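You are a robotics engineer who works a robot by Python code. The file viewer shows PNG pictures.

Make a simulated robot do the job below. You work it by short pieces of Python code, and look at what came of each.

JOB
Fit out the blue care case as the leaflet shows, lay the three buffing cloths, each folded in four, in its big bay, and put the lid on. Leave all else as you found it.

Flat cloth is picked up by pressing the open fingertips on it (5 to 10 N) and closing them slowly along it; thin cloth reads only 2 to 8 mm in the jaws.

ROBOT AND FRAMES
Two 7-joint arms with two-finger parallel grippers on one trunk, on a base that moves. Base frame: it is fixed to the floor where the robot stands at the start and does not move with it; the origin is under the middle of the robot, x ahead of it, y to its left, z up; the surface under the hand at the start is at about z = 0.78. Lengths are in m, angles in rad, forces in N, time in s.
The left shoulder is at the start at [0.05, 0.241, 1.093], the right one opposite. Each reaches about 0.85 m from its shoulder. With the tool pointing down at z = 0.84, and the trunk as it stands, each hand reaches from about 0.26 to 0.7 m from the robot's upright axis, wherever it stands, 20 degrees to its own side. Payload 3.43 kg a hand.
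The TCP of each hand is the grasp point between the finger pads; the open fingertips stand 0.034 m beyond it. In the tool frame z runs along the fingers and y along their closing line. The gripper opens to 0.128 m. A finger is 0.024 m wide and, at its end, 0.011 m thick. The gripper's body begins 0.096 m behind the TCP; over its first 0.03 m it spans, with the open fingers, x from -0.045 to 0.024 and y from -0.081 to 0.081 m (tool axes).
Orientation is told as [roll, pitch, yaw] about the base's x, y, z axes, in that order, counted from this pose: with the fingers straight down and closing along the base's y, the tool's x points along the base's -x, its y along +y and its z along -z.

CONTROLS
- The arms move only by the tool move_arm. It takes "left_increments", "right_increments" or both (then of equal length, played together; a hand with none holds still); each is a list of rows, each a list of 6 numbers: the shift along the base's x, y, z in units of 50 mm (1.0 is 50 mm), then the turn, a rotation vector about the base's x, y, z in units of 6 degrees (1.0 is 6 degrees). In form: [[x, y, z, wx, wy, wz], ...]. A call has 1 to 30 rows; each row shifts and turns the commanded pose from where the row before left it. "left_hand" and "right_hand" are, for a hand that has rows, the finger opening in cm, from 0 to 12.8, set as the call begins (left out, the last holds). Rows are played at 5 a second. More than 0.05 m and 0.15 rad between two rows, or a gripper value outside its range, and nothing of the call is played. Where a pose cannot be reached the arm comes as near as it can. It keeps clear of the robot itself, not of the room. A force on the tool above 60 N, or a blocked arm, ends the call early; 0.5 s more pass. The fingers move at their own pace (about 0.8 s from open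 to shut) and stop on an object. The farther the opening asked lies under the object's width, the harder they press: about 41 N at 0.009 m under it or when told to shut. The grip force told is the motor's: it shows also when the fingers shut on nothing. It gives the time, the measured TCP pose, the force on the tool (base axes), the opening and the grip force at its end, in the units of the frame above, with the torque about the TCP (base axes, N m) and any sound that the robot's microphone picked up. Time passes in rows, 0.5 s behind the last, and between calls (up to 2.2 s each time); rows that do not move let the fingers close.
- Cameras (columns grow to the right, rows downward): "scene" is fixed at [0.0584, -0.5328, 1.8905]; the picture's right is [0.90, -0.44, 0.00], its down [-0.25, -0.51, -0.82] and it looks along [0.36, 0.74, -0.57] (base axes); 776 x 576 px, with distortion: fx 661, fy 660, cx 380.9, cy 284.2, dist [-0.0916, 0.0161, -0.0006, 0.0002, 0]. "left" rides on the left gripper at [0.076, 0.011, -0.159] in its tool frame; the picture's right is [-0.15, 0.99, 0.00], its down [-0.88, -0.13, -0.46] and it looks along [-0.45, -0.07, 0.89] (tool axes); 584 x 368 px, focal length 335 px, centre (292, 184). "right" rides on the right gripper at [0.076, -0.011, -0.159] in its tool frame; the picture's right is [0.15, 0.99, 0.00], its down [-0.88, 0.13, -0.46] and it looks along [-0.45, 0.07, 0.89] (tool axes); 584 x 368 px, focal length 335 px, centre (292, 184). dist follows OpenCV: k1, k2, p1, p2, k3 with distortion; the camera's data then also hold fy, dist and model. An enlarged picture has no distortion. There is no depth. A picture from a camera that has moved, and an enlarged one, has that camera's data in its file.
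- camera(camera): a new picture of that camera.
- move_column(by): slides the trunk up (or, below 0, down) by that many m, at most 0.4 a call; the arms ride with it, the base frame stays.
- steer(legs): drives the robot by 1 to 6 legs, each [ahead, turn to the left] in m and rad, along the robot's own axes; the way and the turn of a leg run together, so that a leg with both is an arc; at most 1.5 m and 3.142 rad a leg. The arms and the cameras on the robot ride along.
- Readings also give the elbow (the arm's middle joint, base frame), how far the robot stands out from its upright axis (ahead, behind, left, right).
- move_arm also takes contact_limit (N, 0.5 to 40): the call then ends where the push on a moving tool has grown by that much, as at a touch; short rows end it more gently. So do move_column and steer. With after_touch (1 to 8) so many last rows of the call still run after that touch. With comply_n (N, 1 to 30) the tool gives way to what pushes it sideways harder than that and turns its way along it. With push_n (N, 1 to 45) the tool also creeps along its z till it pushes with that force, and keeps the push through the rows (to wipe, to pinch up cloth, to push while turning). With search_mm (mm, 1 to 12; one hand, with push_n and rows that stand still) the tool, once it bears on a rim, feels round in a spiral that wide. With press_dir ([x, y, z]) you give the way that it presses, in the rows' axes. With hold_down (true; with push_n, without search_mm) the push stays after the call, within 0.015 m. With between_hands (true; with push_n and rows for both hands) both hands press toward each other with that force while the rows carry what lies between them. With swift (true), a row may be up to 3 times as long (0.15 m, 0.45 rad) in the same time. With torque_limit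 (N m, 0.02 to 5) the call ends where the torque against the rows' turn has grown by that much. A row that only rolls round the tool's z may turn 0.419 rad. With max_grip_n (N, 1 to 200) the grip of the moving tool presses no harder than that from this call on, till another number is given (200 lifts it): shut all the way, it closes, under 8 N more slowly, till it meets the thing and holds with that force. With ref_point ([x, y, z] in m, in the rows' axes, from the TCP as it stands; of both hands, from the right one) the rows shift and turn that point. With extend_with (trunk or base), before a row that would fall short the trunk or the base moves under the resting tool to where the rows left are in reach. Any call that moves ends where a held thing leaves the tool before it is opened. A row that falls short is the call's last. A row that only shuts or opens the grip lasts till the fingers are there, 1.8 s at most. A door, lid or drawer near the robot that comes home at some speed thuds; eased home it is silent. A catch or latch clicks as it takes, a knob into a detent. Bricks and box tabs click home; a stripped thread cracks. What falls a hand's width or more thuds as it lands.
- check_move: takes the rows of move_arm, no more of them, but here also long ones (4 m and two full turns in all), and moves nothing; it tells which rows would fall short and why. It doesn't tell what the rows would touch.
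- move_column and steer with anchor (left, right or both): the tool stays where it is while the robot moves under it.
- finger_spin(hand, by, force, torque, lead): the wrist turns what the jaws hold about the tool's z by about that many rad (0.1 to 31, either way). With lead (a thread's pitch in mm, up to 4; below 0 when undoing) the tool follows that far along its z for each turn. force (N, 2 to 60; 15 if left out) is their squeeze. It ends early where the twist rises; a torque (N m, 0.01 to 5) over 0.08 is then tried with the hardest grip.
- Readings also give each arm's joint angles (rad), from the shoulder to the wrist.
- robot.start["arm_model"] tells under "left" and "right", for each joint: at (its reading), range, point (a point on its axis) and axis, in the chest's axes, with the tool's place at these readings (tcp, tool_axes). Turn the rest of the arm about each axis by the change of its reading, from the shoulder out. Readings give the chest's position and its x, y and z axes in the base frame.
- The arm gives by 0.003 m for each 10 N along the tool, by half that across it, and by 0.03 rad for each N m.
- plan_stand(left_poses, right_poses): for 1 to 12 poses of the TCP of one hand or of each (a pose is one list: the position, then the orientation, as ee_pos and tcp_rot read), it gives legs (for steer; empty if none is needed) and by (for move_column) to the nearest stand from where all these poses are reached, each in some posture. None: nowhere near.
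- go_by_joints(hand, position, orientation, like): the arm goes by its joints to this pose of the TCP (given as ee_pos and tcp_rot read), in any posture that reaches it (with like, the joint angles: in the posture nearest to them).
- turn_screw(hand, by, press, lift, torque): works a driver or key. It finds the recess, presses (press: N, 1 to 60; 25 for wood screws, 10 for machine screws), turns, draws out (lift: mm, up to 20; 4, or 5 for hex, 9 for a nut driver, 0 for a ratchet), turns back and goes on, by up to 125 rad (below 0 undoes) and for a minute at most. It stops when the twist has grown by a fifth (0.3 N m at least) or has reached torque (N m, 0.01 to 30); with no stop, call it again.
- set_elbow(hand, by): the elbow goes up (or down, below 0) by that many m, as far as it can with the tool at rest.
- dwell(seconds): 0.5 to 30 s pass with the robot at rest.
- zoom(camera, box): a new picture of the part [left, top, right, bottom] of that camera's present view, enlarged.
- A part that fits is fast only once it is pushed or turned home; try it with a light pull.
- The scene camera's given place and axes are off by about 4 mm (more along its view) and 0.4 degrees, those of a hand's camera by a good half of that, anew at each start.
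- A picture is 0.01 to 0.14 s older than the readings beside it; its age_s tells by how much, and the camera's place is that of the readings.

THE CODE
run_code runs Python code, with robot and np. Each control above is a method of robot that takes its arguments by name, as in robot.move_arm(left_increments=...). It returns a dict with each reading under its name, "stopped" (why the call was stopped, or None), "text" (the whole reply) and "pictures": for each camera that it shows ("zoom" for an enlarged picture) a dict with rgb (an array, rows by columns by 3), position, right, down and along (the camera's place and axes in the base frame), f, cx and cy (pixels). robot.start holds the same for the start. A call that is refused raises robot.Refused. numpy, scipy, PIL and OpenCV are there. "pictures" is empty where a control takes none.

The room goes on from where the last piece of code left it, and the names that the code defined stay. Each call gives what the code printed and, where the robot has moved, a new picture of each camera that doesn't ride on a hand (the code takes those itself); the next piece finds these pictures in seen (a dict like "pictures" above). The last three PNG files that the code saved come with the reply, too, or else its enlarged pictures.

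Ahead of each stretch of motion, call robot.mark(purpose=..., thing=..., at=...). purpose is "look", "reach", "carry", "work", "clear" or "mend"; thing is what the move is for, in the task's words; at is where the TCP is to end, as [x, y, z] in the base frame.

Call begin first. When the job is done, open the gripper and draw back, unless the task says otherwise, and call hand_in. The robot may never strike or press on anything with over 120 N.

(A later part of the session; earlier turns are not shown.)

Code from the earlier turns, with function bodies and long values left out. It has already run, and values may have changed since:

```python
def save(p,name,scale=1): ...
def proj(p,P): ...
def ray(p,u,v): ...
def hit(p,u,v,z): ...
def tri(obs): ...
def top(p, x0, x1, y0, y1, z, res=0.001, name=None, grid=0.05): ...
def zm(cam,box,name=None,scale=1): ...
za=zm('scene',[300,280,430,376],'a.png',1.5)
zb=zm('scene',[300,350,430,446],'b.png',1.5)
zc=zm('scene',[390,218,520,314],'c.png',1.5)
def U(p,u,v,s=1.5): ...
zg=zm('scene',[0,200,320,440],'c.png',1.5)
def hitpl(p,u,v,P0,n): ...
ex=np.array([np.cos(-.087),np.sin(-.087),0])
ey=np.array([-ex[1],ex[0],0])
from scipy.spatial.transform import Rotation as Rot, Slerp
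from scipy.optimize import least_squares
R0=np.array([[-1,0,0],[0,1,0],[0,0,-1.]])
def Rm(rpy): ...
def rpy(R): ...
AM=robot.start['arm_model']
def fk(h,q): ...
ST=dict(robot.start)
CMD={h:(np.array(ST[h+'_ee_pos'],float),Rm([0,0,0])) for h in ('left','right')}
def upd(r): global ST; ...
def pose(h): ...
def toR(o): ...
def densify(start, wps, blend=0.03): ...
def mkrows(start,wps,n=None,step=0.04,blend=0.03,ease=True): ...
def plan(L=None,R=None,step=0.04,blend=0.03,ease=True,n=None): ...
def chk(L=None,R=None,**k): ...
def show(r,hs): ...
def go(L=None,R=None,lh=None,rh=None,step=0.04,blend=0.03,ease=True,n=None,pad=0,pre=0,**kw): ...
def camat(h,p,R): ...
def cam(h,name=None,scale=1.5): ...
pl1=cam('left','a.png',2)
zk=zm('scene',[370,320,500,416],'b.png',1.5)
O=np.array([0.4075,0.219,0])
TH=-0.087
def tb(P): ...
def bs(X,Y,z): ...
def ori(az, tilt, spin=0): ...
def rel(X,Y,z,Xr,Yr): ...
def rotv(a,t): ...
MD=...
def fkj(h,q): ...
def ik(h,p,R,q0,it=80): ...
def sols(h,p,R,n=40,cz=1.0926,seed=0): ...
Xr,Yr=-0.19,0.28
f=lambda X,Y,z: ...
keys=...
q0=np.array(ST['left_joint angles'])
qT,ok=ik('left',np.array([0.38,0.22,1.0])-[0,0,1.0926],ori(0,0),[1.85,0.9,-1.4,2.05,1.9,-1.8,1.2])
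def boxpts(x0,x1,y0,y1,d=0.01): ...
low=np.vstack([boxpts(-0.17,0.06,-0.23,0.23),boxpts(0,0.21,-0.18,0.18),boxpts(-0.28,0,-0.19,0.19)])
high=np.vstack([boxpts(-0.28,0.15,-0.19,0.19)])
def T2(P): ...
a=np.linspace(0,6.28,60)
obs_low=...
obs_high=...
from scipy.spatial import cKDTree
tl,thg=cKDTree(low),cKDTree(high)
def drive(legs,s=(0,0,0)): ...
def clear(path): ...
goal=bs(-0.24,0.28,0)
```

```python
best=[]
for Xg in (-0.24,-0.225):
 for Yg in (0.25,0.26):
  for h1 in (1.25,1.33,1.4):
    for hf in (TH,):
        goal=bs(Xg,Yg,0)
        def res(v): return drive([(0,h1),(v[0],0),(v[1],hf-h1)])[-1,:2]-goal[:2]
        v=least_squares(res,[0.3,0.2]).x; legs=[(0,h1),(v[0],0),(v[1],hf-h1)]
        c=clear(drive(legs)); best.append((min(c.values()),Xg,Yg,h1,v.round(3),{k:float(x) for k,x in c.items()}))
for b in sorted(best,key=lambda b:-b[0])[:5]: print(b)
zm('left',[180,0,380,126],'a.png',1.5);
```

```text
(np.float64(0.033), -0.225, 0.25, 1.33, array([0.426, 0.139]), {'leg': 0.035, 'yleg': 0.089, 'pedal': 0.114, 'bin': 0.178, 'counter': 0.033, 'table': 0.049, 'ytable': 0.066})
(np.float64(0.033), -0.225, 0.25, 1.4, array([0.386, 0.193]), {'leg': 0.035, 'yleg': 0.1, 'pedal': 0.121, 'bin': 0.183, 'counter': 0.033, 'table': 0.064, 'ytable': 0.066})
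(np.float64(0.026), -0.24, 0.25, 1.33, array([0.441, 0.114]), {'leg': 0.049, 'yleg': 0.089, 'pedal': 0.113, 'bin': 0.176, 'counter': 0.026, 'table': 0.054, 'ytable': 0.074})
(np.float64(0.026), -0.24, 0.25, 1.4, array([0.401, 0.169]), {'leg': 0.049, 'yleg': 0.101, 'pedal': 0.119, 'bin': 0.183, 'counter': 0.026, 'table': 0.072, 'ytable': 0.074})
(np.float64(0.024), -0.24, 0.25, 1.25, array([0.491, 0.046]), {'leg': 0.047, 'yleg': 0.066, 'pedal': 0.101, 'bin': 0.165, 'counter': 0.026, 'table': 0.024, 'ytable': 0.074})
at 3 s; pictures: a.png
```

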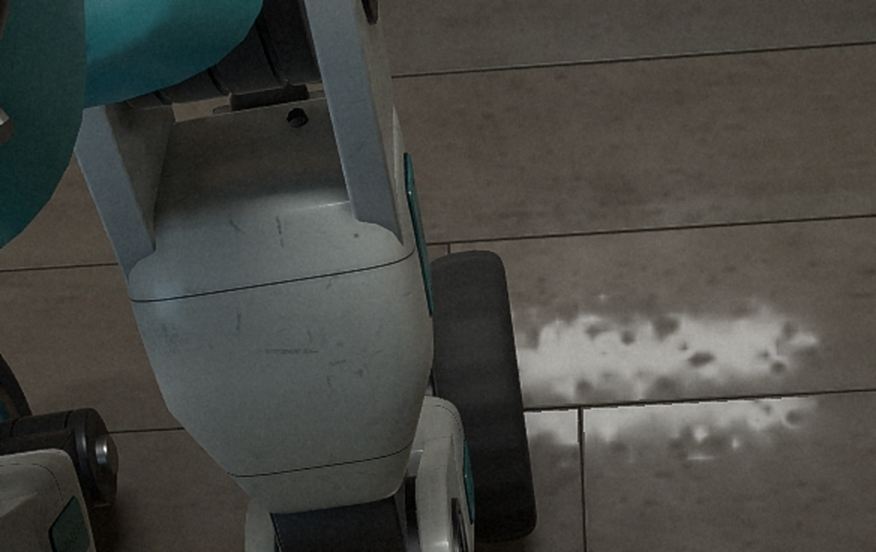

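```python
pT=np.array([0.32,0.07,1.02])
qT,ok=ik('left',pT-[0,0,1.0926],ori(0,0),[1.95,0.45,-1.6,2.1,1.8,-1.6,1.5]); print(qT,ok,fkj('left',qT)[2][3]+[0,0,1.0926])
for t in np.linspace(0,1,7):
    p,R,pts,_=fkj('left',q0+(qT-q0)*t); print(round(t,2),p+[0,0,1.0926],R[:,2].round(2),pts[3]+[0,0,1.0926])
robot.mark(purpose='reach',thing='divider',at=[0.32,0.07,1.02])
r=robot.go_by_joints(hand='left',position=pT.tolist(),orientation=[0,0,0],like=qT.tolist()); upd(r); show(r,['left']); print(r['stands out'])
```

```text
[ 2.0226  0.4843 -1.4736  2.0177  2.0664 -1.6653  1.577 ] True [0.3042 0.3679 1.2182]
0.0 [0.2694 0.2199 1.0104] [-0.48  0.   -0.88] [0.1916 0.4417 1.2828]
0.17 [0.2852 0.2957 1.0303] [-0.27 -0.25 -0.93] [0.091  0.5087 1.245 ]
0.33 [0.2927 0.3153 1.0189] [-0.13 -0.49 -0.86] [0.0527 0.5457 1.1539]
0.5 [0.3145 0.2706 1.0066] [-0.12 -0.65 -0.75] [0.0955 0.5476 1.0694]
0.67 [0.3298 0.1859 1.015 ] [-0.22 -0.62 -0.75] [0.1903 0.5145 1.0471]
0.83 [0.3223 0.1055 1.0251] [-0.23 -0.39 -0.89] [0.2779 0.4517 1.1059]
1.0 [0.32   0.0701 1.02  ] [ 0.  0. -1.] [0.3042 0.3679 1.2182]
Traceback (most recent call last):
  File "code19", line 7, in <module>
    r=robot.go_by_joints(hand='left',position=pT.tolist(),orientation=[0,0,0],like=qT.tolist()); upd(r); show(r,['left']); print(r['stands out'])
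Refused: it found no way there; nothing moved
at 3 s; pictures: scene
```

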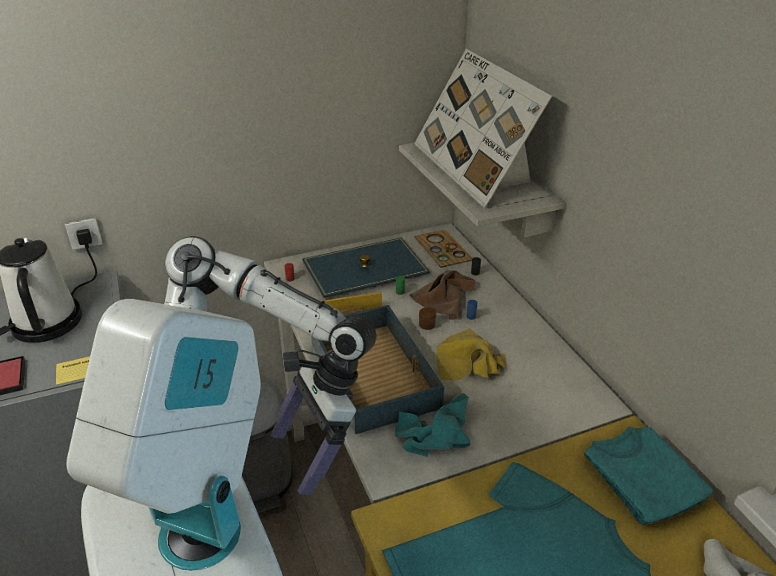

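```python
done=False
for pT,seed in [((0.35,0.10,1.02),[1.95,0.5,-1.5,2.0,2.0,-1.7,1.5]),((0.37,0.15,1.02),[1.9,0.7,-1.4,2.0,1.9,-1.8,1.3]),((0.38,0.22,1.0),[1.85,0.9,-1.4,2.05,1.9,-1.8,1.2]),((0.36,0.3,1.0),[1.85,1.1,-1.4,2.05,1.9,-1.8,1.0])]:
    pT=np.array(pT); qT,ok=ik('left',pT-[0,0,1.0926],ori(0,0),seed)
    try:
        robot.mark(purpose='reach',thing='divider',at=pT.tolist())
        r=robot.go_by_joints(hand='left',position=pT.tolist(),orientation=[0,0,0],like=qT.tolist()); upd(r); show(r,['left']); print(r['stands out']); CMD['left']=(pT,ori(0,0)); done=True; break
    except robot.Refused as e: print(pT,qT,ok,e)
```

```text
[0.35 0.1  1.02] [ 1.9765  0.5684 -1.4664  1.9741  2.0169 -1.7232  1.4584] True it found no way there; nothing moved
t=8.0 stop=None
 l p=[0.3702, 0.1501, 1.0199] o=[0.002, 0.002, 0.002] F=[-0.2, 0.1, -2.1] T=[0.04, 0.11, 0.09] w=0.128 g=0.1 el=[0.288, 0.426, 1.169] q=[1.86, 0.7, -1.36, 1.97, 1.94, -1.84, 1.35] 
  chest [-0.0, 0.0, 1.0927] 
[0.42, 0.28, 0.49, 0.61]
at 8 s; pictures: scene
```

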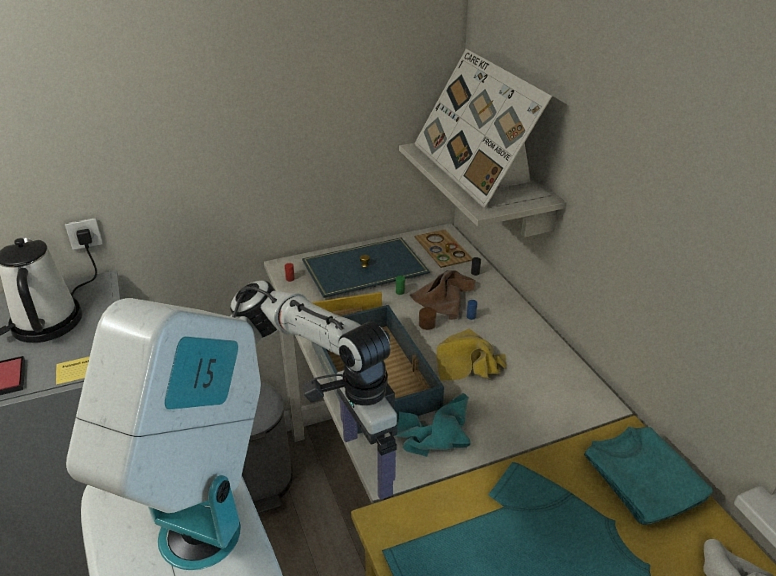

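```python
pl2=cam('left','a.png',2)
print('kettle top',hitpl(*U(zg,82,143),[-0.146,1.03,0],ey),'handle',hitpl(*U(zg,92,250),[-0.146,0.92,0],ey))
S2=seen['scene']; zs2=zm('scene',[310,395,440,505],'b.png',1.5)
robot.mark(purpose='reach',thing='care case',at=[-0.02,0.77,1.02])
r=robot.steer(legs=[[0,1.4],[0.386,0]]); upd(r); print(r['text'])
```

```text
kettle top [-0.1353  1.0291  1.1054] handle [-0.1377  0.9193  1.0858]
clock: 14.0
left_ee_pos: [-0.0316, 0.7669, 1.0202]
left_tcp_rot: [0.0, 0.002, 1.417]
left_wrist_force: [-0.9, 0.3, -0.7]
left_ft_torque: [-0.05, -0.08, 0.11]
left_width: 0.128
left_gripper_force: 0.0
left_joint angles: [1.862, 0.7, -1.358, 1.969, 1.946, -1.843, 1.347]
left_elbow: [-0.317, 0.728, 1.169]
right_ee_pos: [0.4617, 0.6193, 1.0199]
right_tcp_rot: [0.002, 0.0, 1.415]
right_wrist_force: [0.0, 1.0, -1.0]
right_ft_torque: [-0.22, -0.08, 0.04]
right_width: 0.128
right_gripper_force: 0.2
right_joint angles: [2.079, 1.436, -1.494, 2.168, -1.162, 1.998, -2.316]
right_elbow: [0.615, 0.397, 1.124]
trunk travel left (down, up): [-0.264, 0.137]
robot x, y, heading: [0.0597, 0.378, 1.415]
stands out: [0.42, 0.28, 0.49, 0.61]
chest position: [0.0599, 0.3784, 1.0928]
chest axes: [[0.1532, 0.9882, 0.0001], [-0.9882, 0.1532, 0.0], [0.0, -0.0001, 1.0]]
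at 14 s; pictures: scene, a.png, b.png
```

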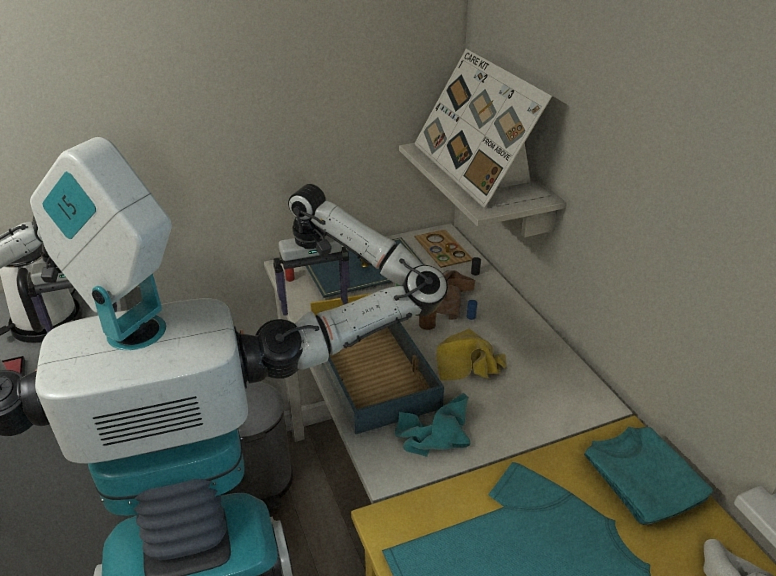

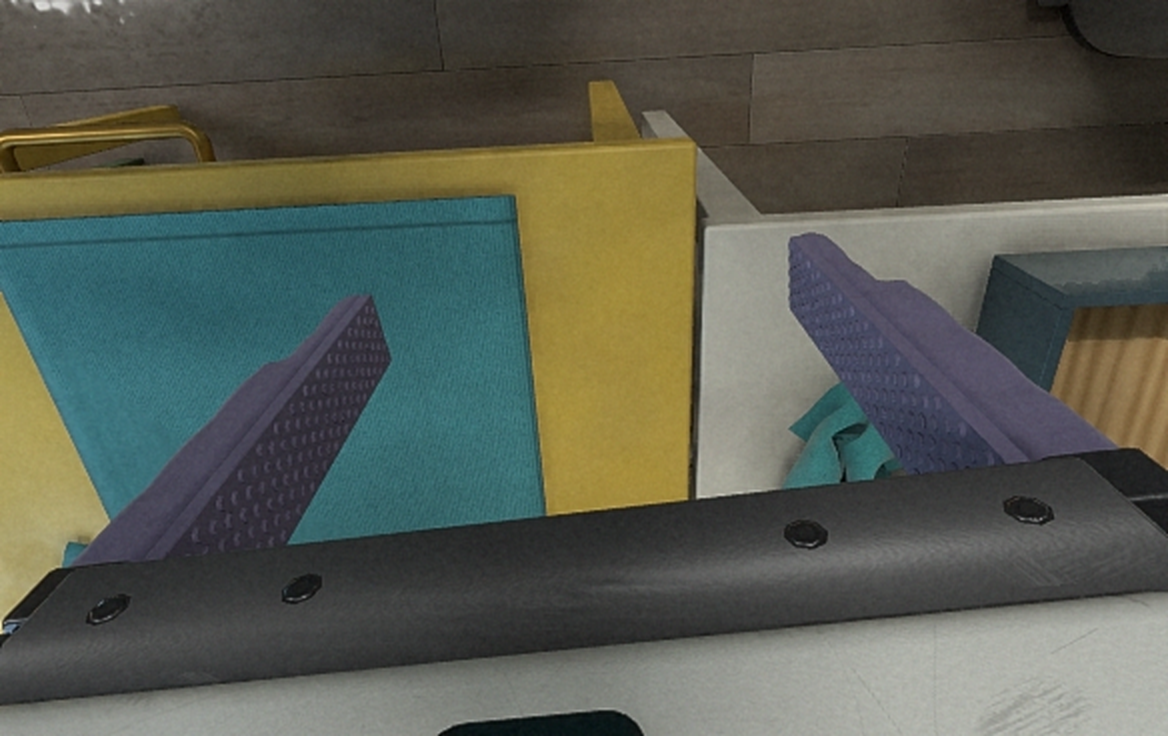

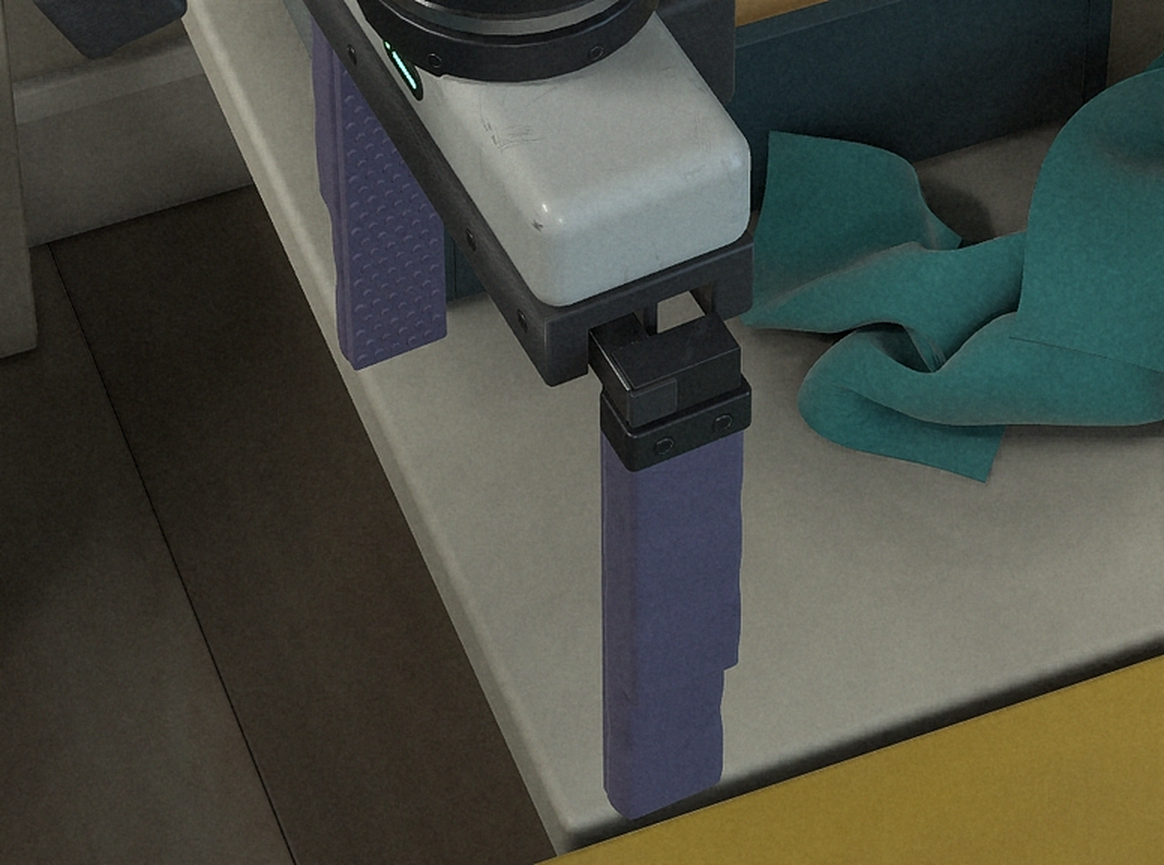

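```python
pr3=cam('right','a.png',2); pl3=cam('left','b.png',1.5)
s=ST['robot x, y, heading']
goal=bs(-0.225,0.255,0)
def res(v): return drive([(v[0],0),(v[1],TH-s[2])],s)[-1,:2]-goal[:2]
v=least_squares(res,[0.0,0.2]).x; print(v,clear(drive([(v[0],0),(v[1],TH-s[2])],s)))
zm('scene',[60,400,300,576],'c.png',1.5);
```

```text
[0.0006 0.2036] {'leg': np.float64(0.037), 'yleg': np.float64(0.105), 'pedal': np.float64(0.116), 'bin': np.float64(0.179), 'counter': np.float64(0.028), 'table': np.float64(0.065), 'ytable': np.float64(0.071)}
at 14 s; pictures: a.png, b.png, c.png
```

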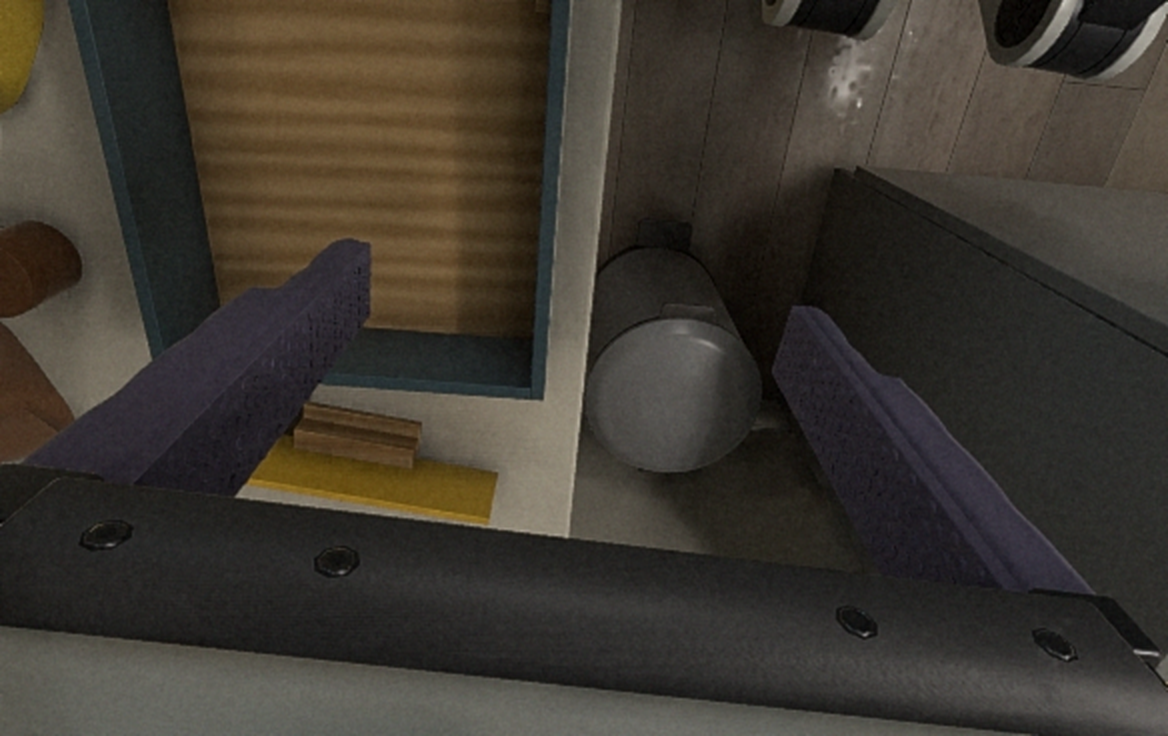

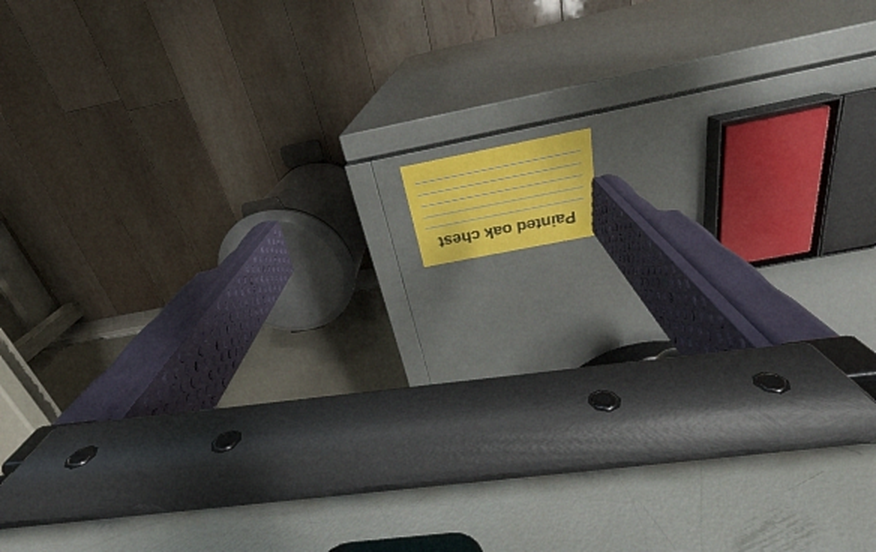

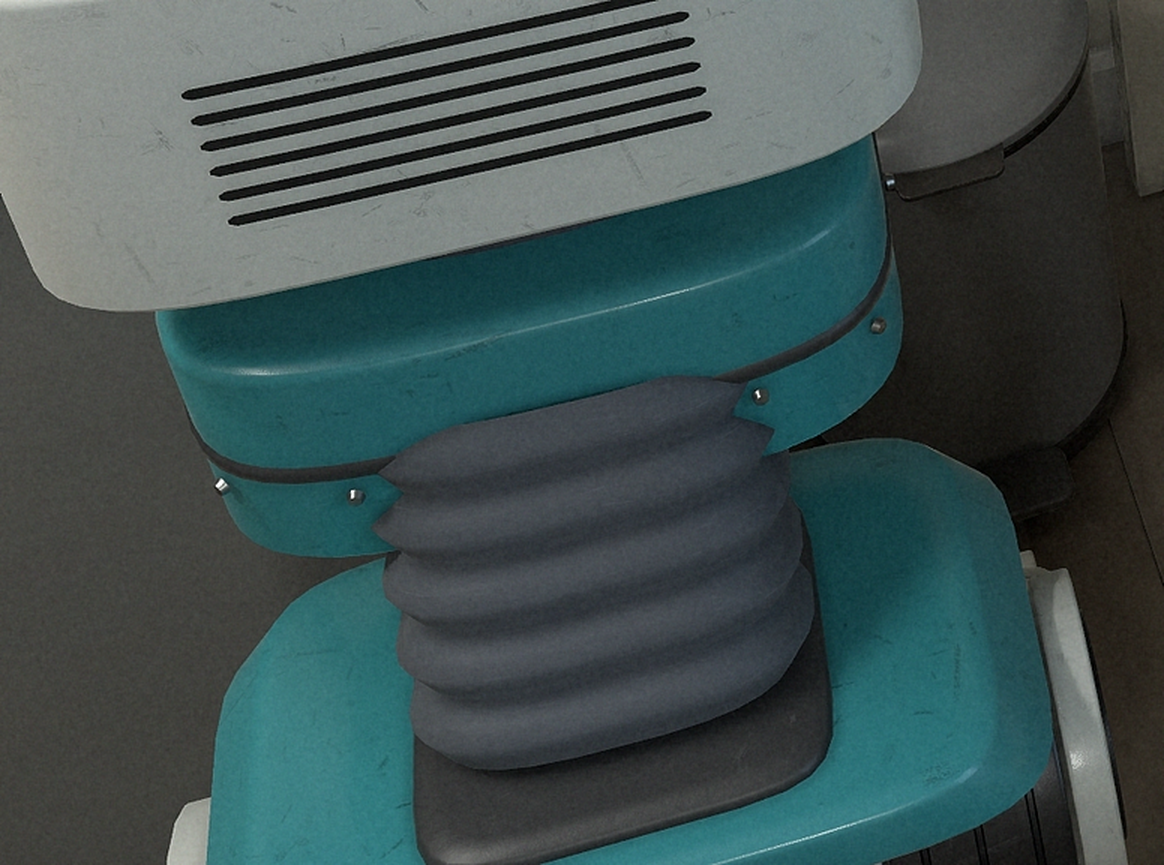

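```python
zr3=zm('right',[110,150,300,270],'a.png',2)
print('counter',tri([U(pl3,407,58),U(pl1,915,197,2),U(pr3,858,168,2)]), hit(*U(pl3,340,135),0.85))
robot.mark(purpose='reach',thing='care case',at=[0.59,0.6,1.02])
r=robot.steer(legs=[[0.204,float(TH-s[2])]]); upd(r); print(r['text'])
print(tb([*ST['robot x, y, heading'][:2],0]))
```

```text
counter (array([0.0301, 0.741 , 0.0607]), [array([0. , 0.7]), array([ 2.3, -3.5]), array([-2.7, -3. ])]) [0.0259 0.7372 0.85  ]
clock: 21.1
left_ee_pos: [0.3661, 0.7945, 1.0204]
left_tcp_rot: [0.0, 0.002, 0.543]
left_wrist_force: [-2.5, 1.4, -0.7]
left_ft_torque: [-0.21, -0.3, 0.08]
left_width: 0.128
left_gripper_force: 0.1
left_joint angles: [1.862, 0.7, -1.356, 1.969, 1.946, -1.843, 1.347]
left_elbow: [0.154, 0.988, 1.169]
right_ee_pos: [0.5694, 0.3207, 1.0196]
right_tcp_rot: [0.002, 0.0, 0.541]
right_wrist_force: [-0.4, 0.9, 0.7]
right_ft_torque: [-0.17, -0.12, 0.05]
right_width: 0.128
right_gripper_force: 0.1
right_joint angles: [2.077, 1.438, -1.494, 2.168, -1.162, 1.998, -2.318]
right_elbow: [0.496, 0.06, 1.124]
trunk travel left (down, up): [-0.264, 0.137]
robot x, y, heading: [0.1256, 0.478, 0.54]
stands out: [0.42, 0.28, 0.49, 0.61]
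chest position: [0.1268, 0.4749, 1.0928]
chest axes: [[0.8566, 0.516, 0.0], [-0.516, 0.8566, 0.0], [0.0, 0.0, 1.0]]
stops so far: 1
stopped in leg 1: the robot was blocked (the scanner: something stands in the base's way); the commanded pose is now the measured one
[-0.3033  0.2335  0.    ]
at 21 s; pictures: scene, a.png
```

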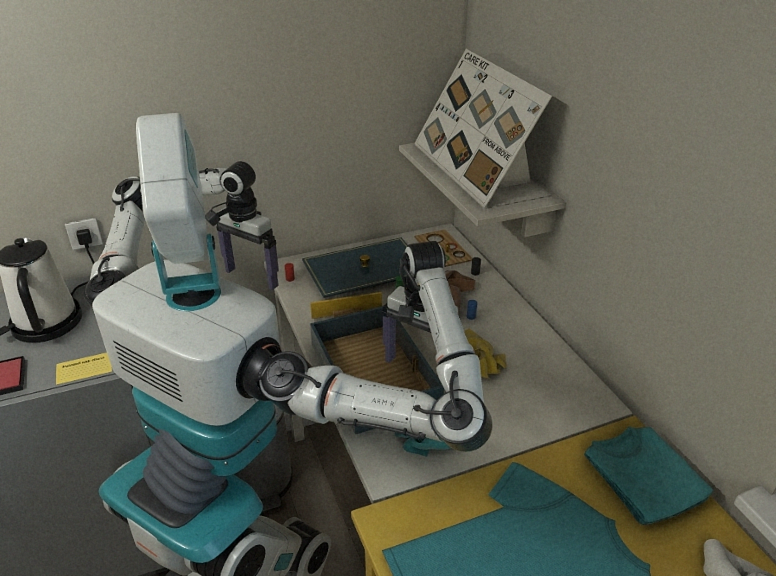

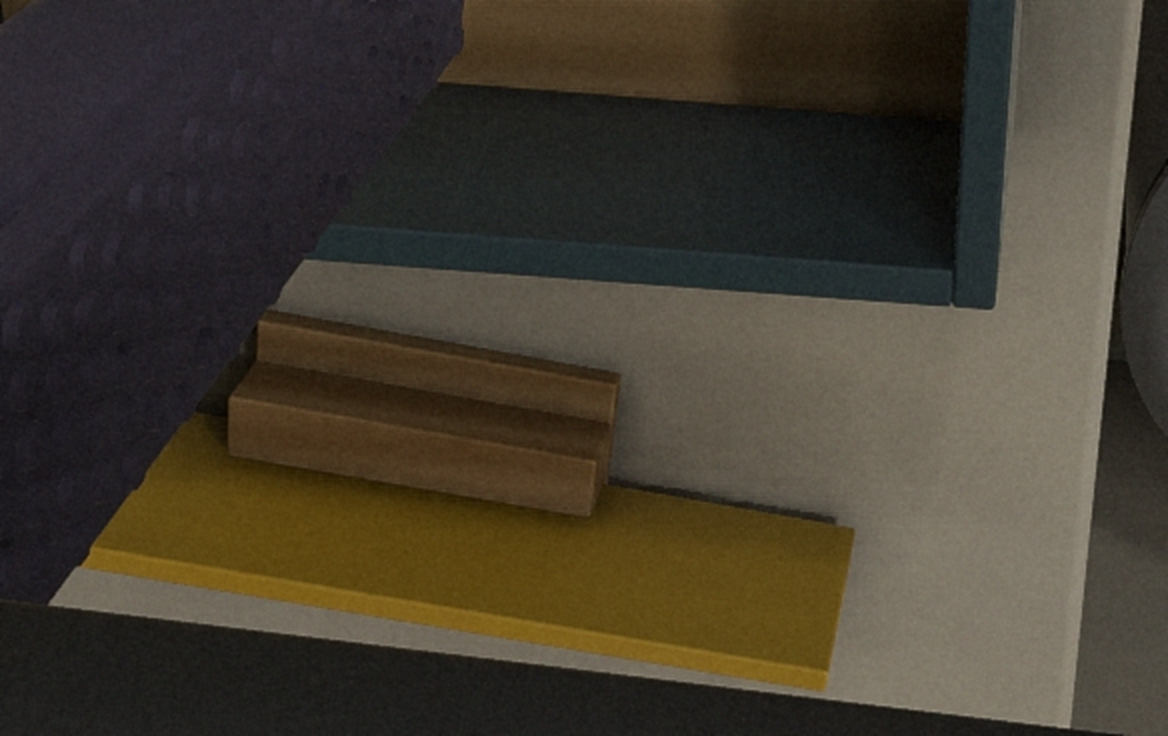

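```python
zp=zm('scene',[80,380,360,576],'a.png',1.5)
for h in ('left','right'): CMD[h]=pose(h)
pr4=cam('right','b.png',2); pl4=cam('left','c.png',2)
```

```text
at 21 s; pictures: a.png, b.png, c.png
```

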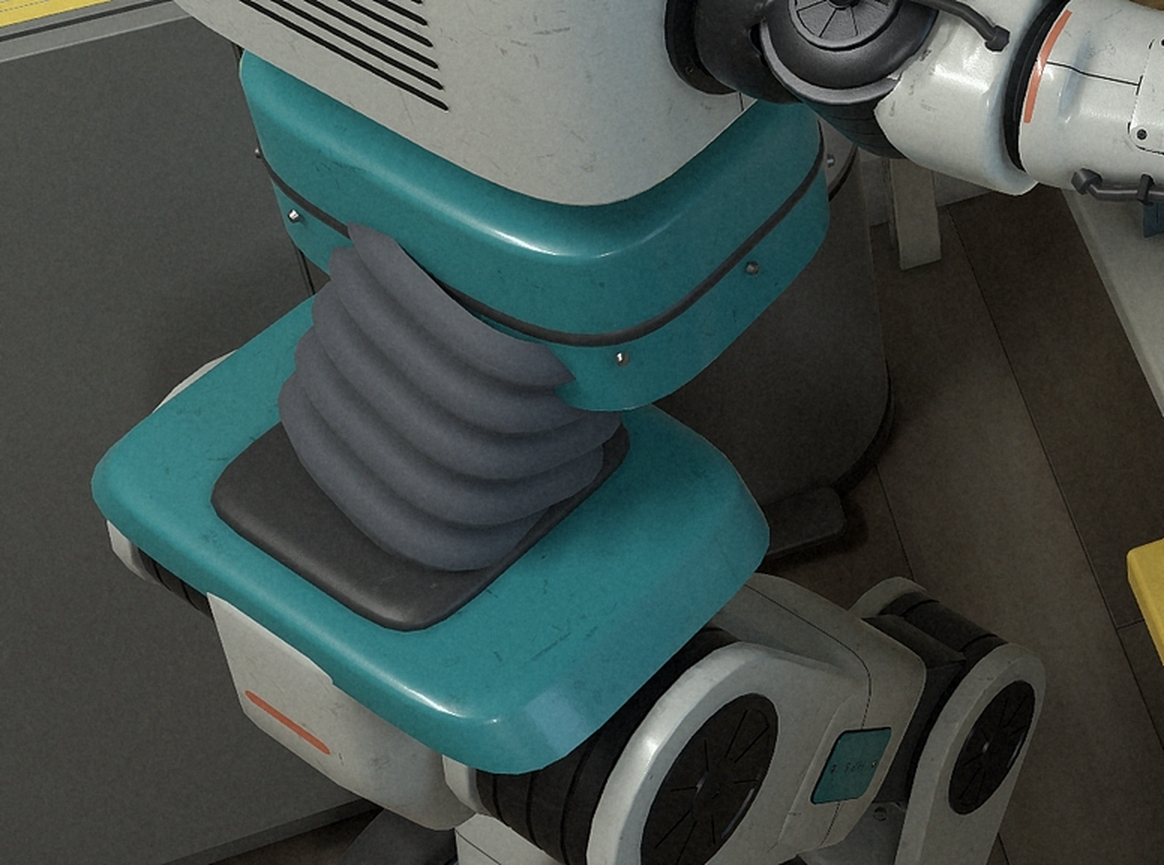

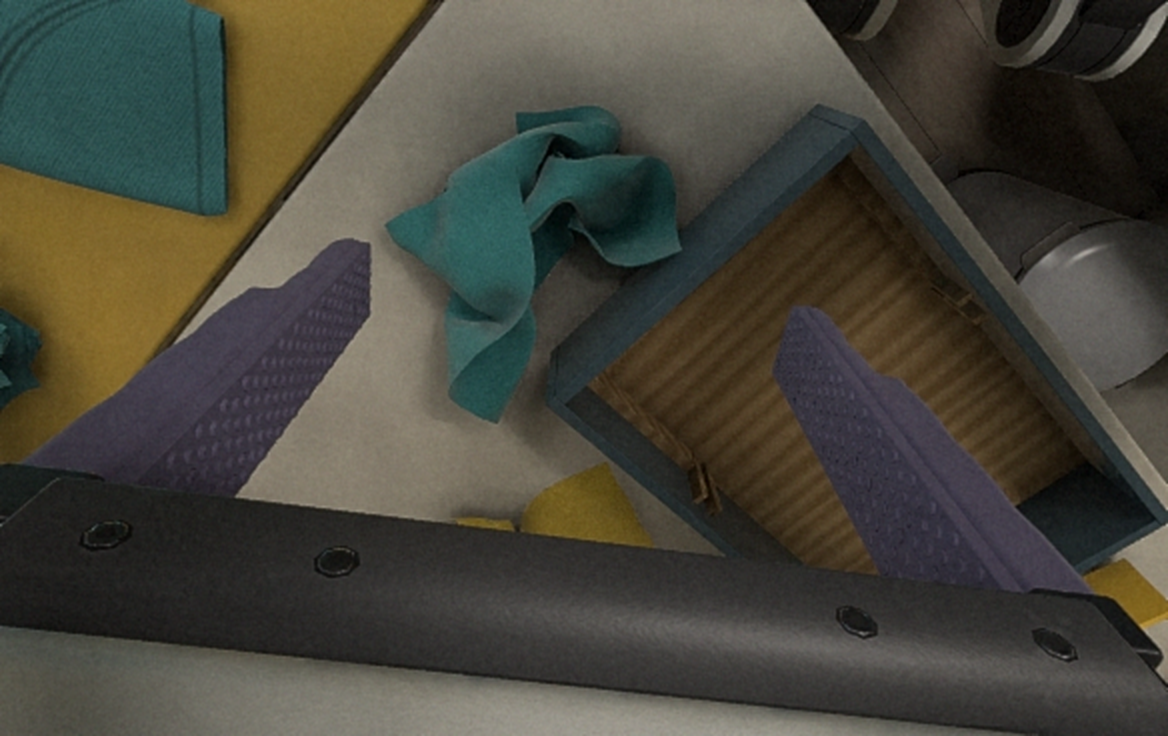

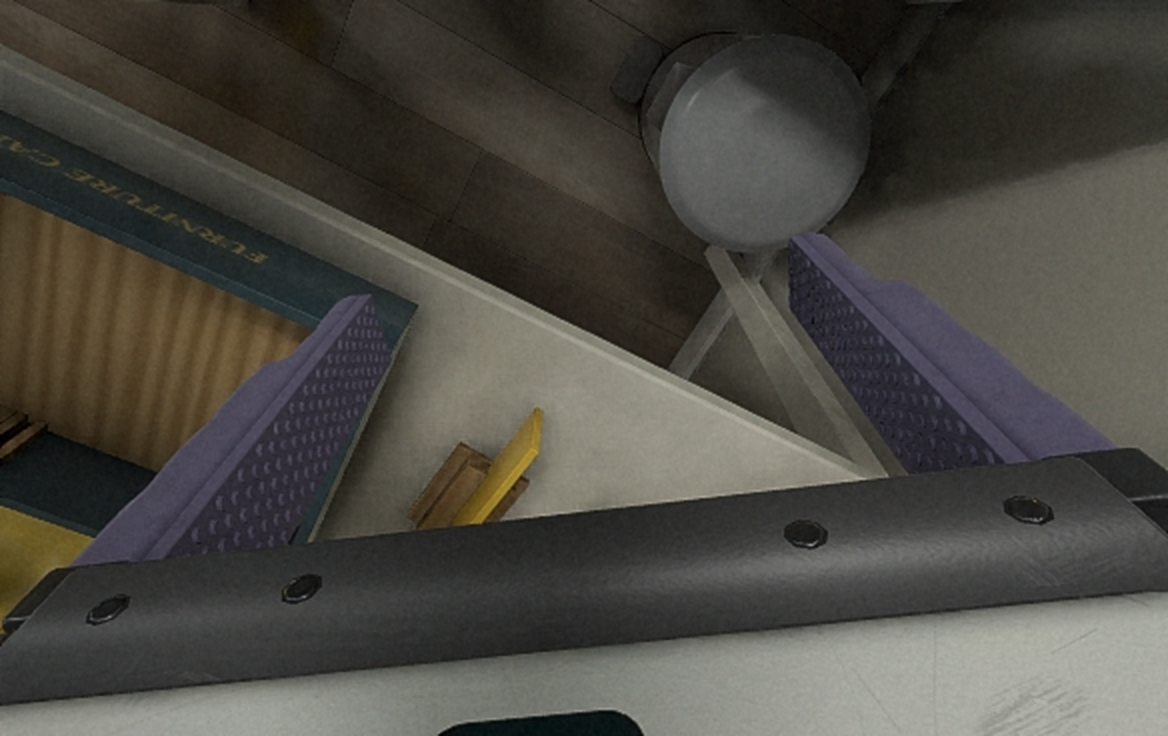

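```python
def torob(P):
    c=np.array(ST['chest position']); A=np.array(ST['chest axes']); d=A@(np.array(P)-[c[0],c[1],0]); return d
for z in (0.6,0.65,0.7):
    print(z,[torob(hit(*U(zp,*uv),z)).round(3).tolist() for uv in [(95,480),(490,745),(765,520),(212,500),(415,630)]])
for z in (0.78,0.82,0.86,0.9):
    print('chest',z,[torob(hit(*U(zp,*uv),z)).round(3).tolist() for uv in [(294,216),(620,357),(752,267),(829,160),(258,152)]])
print('knee',[torob(hit(*U(zp,*uv),0.38)).round(3).tolist() for uv in [(993,747),(1045,690)]])
zr4a=zm('right',[370,35,520,175],'a.png',2); zr4b=zm('right',[255,160,395,275],'b.png',2); zl4=zm('left',[170,130,300,275],'c.png',2)
```

```text
0.6 [[-0.115, 0.277, 0.6], [-0.11, -0.043, 0.6], [0.078, -0.072, 0.6], [-0.087, 0.208, 0.6], [-0.083, 0.043, 0.6]]
0.65 [[-0.132, 0.235, 0.65], [-0.128, -0.074, 0.65], [0.052, -0.101, 0.65], [-0.106, 0.168, 0.65], [-0.102, 0.01, 0.65]]
0.7 [[-0.15, 0.192, 0.7], [-0.146, -0.104, 0.7], [0.027, -0.13, 0.7], [-0.125, 0.128, 0.7], [-0.121, -0.024, 0.7]]
chest 0.78 [[-0.004, 0.179, 0.78], [0.022, -0.044, 0.78], [0.107, -0.061, 0.78], [0.192, -0.045, 0.78], [0.018, 0.236, 0.78]]
chest 0.82 [[-0.025, 0.143, 0.82], [0.0, -0.073, 0.82], [0.082, -0.089, 0.82], [0.164, -0.073, 0.82], [-0.004, 0.197, 0.82]]
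chest 0.86 [[-0.045, 0.107, 0.86], [-0.021, -0.101, 0.86], [0.058, -0.117, 0.86], [0.136, -0.101, 0.86], [-0.025, 0.159, 0.86]]
chest 0.9 [[-0.066, 0.071, 0.9], [-0.043, -0.129, 0.9], [0.033, -0.144, 0.9], [0.108, -0.129, 0.9], [-0.046, 0.121, 0.9]]
knee [[0.14, -0.175, 0.38], [0.189, -0.178, 0.38]]
at 21 s; pictures: a.png, b.png, c.png
```

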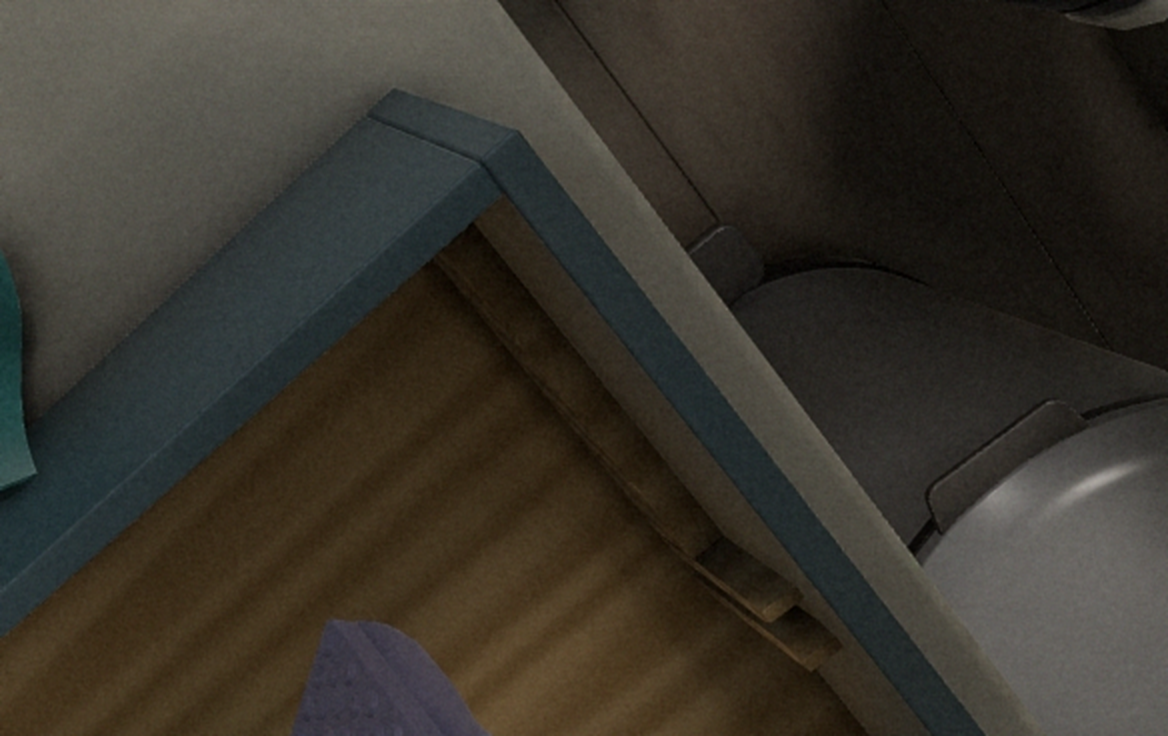

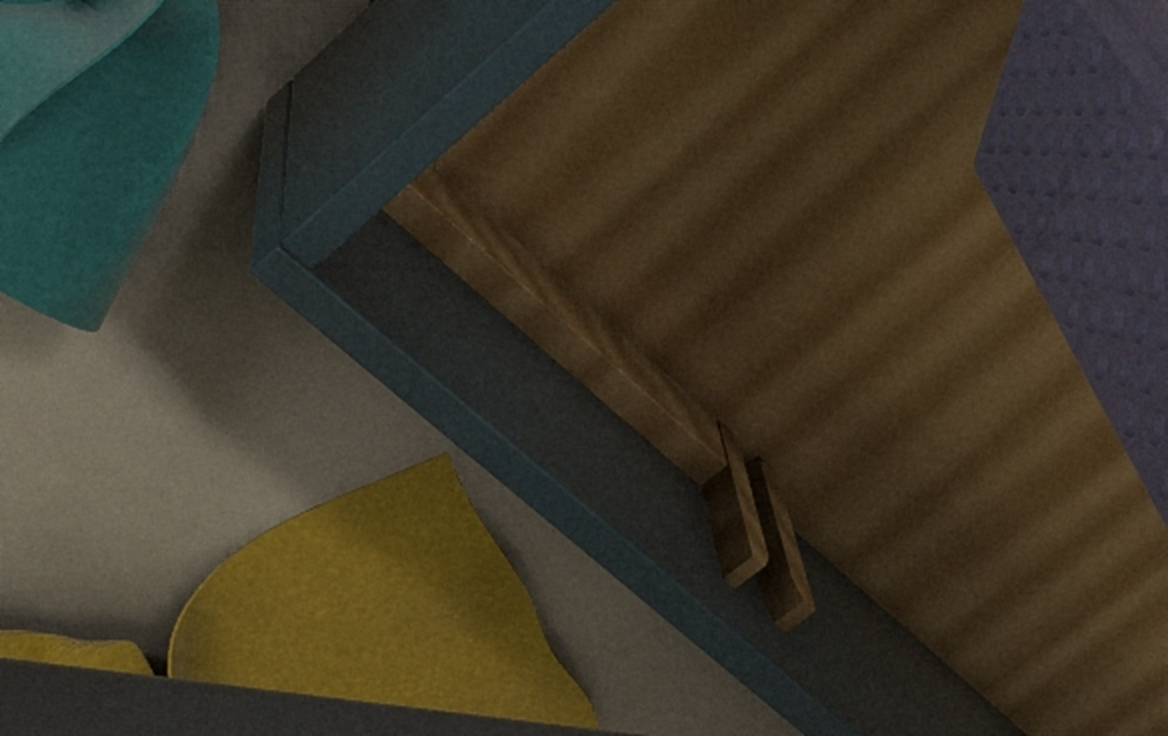

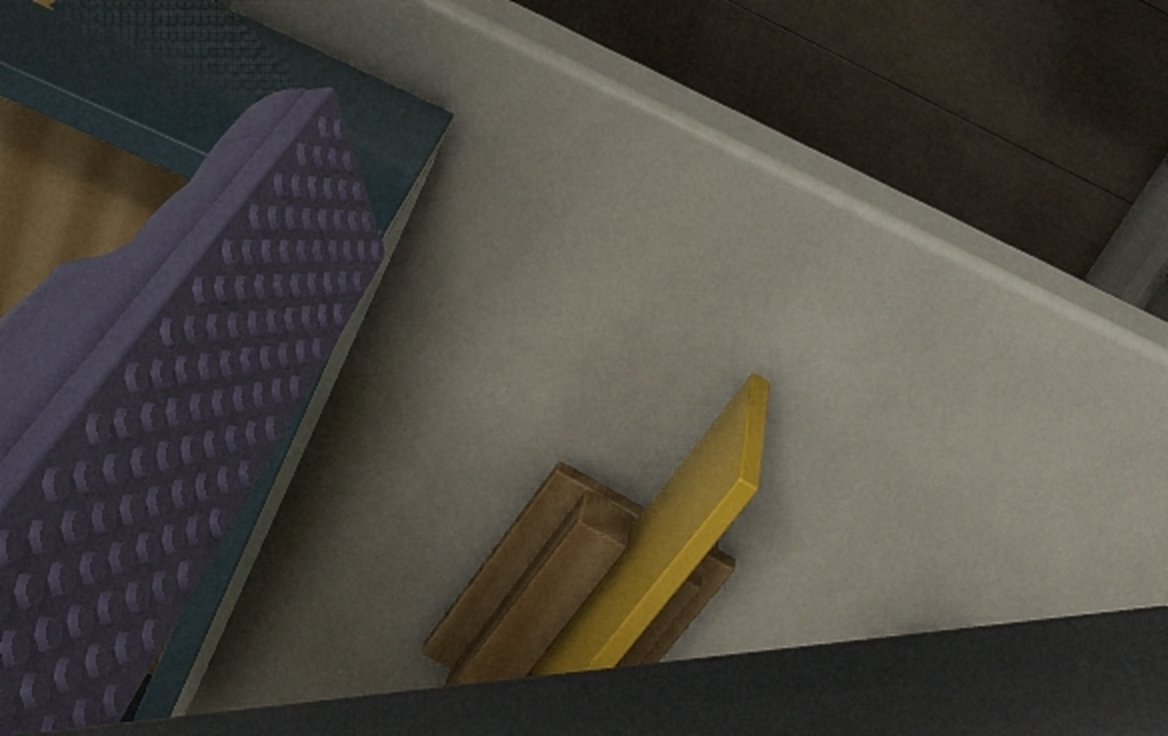

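```python
s=ST['robot x, y, heading']; goal=bs(-0.175,0.285,0)
hd=float(np.arctan2(goal[1]-s[1],goal[0]-s[0])); d=float(np.hypot(goal[1]-s[1],goal[0]-s[0])); print(goal,hd,d)
robot.mark(purpose='reach',thing='care case',at=[0.64,0.635,1.02])
r=robot.steer(legs=[[0,hd-s[2]],[d,0],[0,TH-hd]]); upd(r); print(r['text'])
print(tb([*ST['robot x, y, heading'][:2],0]))
for h in ('left','right'): CMD[h]=pose(h)
pl5=cam('left','a.png',2); pr5=cam('right','b.png',1.5)
```

```text
[0.2579 0.5181 0.    ] 0.29443687635235233 0.13827622139439488
clock: 24.7
left_ee_pos: [0.6394, 0.6352, 1.0204]
left_tcp_rot: [0.0, 0.002, -0.079]
left_wrist_force: [-0.3, 2.5, -2.1]
left_ft_torque: [-0.36, 0.0, 0.04]
left_width: 0.128
left_gripper_force: 0.0
left_joint angles: [1.862, 0.698, -1.356, 1.97, 1.946, -1.843, 1.349]
left_elbow: [0.58, 0.917, 1.168]
right_ee_pos: [0.5286, 0.1322, 1.02]
right_tcp_rot: [0.002, 0.0, -0.08]
right_wrist_force: [0.1, 0.4, -0.5]
right_ft_torque: [-0.08, 0.09, 0.02]
right_width: 0.128
right_gripper_force: 0.0
right_joint angles: [2.075, 1.438, -1.491, 2.168, -1.162, 2.0, -2.318]
right_elbow: [0.318, -0.037, 1.124]
trunk travel left (down, up): [-0.264, 0.137]
robot x, y, heading: [0.257, 0.5169, -0.075]
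stands out: [0.42, 0.28, 0.49, 0.61]
chest position: [0.2591, 0.5155, 1.0927]
chest axes: [[0.9968, -0.08, 0.0001], [0.08, 0.9968, 0.0002], [-0.0001, -0.0002, 1.0]]
stops so far: 1
[-0.1758  0.2837  0.    ]
at 25 s; pictures: scene, a.png, b.png
```

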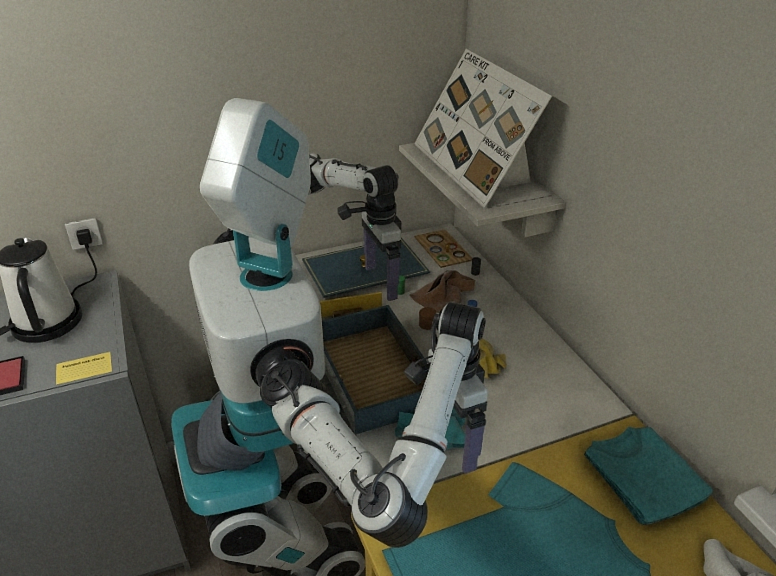

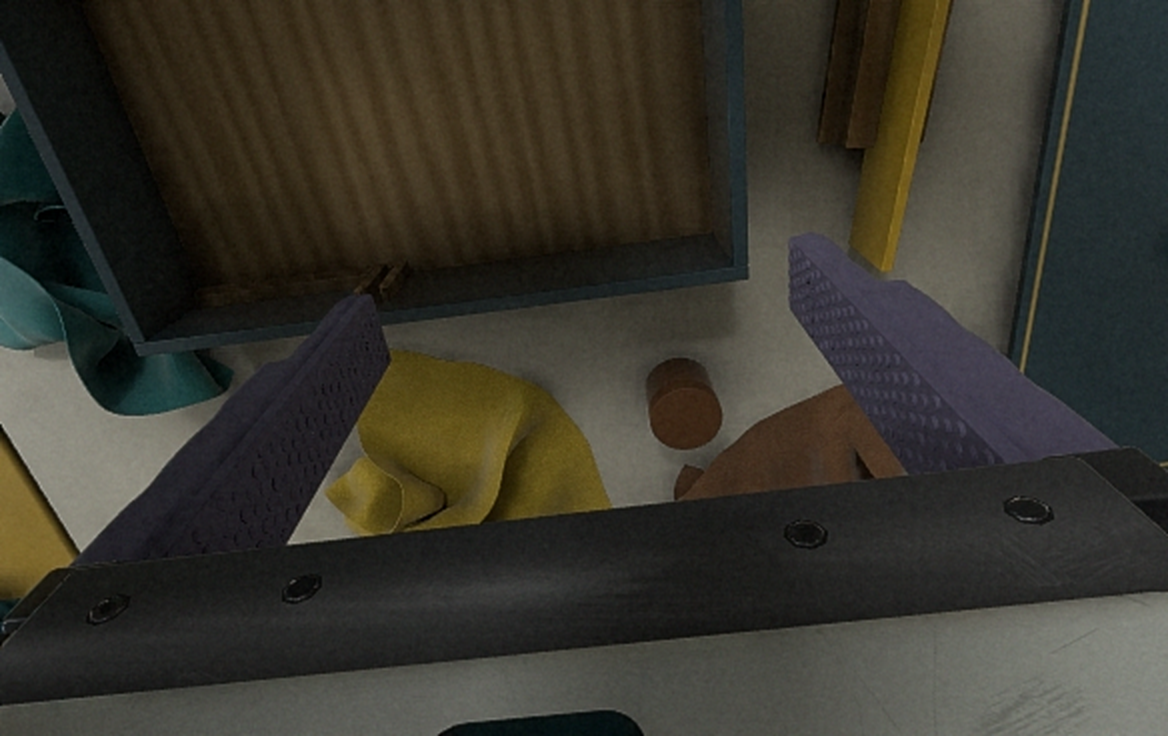

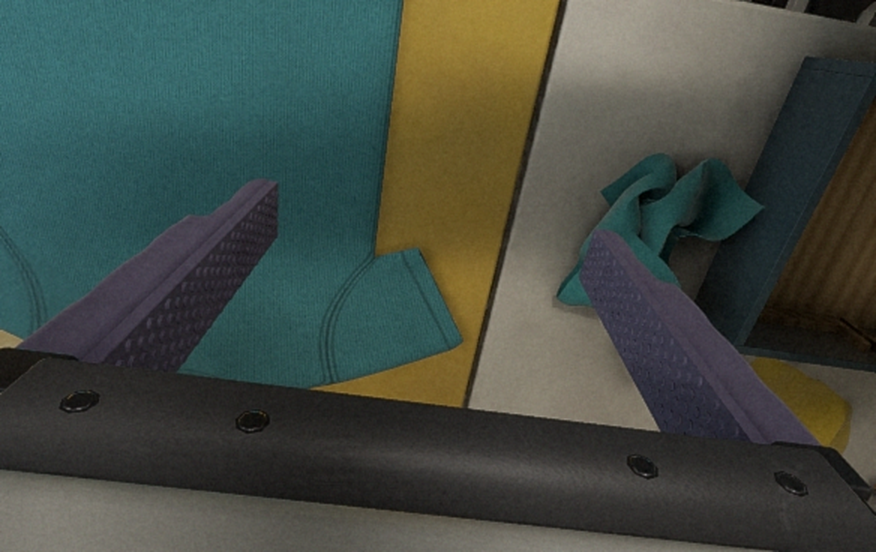

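```python
zl5a=zm('left',[345,85,465,160],'a.png',2); zl5b=zm('left',[55,110,215,190],'b.png',2); zr5=zm('right',[480,25,584,90],'c.png',2)
zr5b=zm('right',[480,185,584,250])
```

```text
at 25 s; pictures: a.png, b.png, c.png
```

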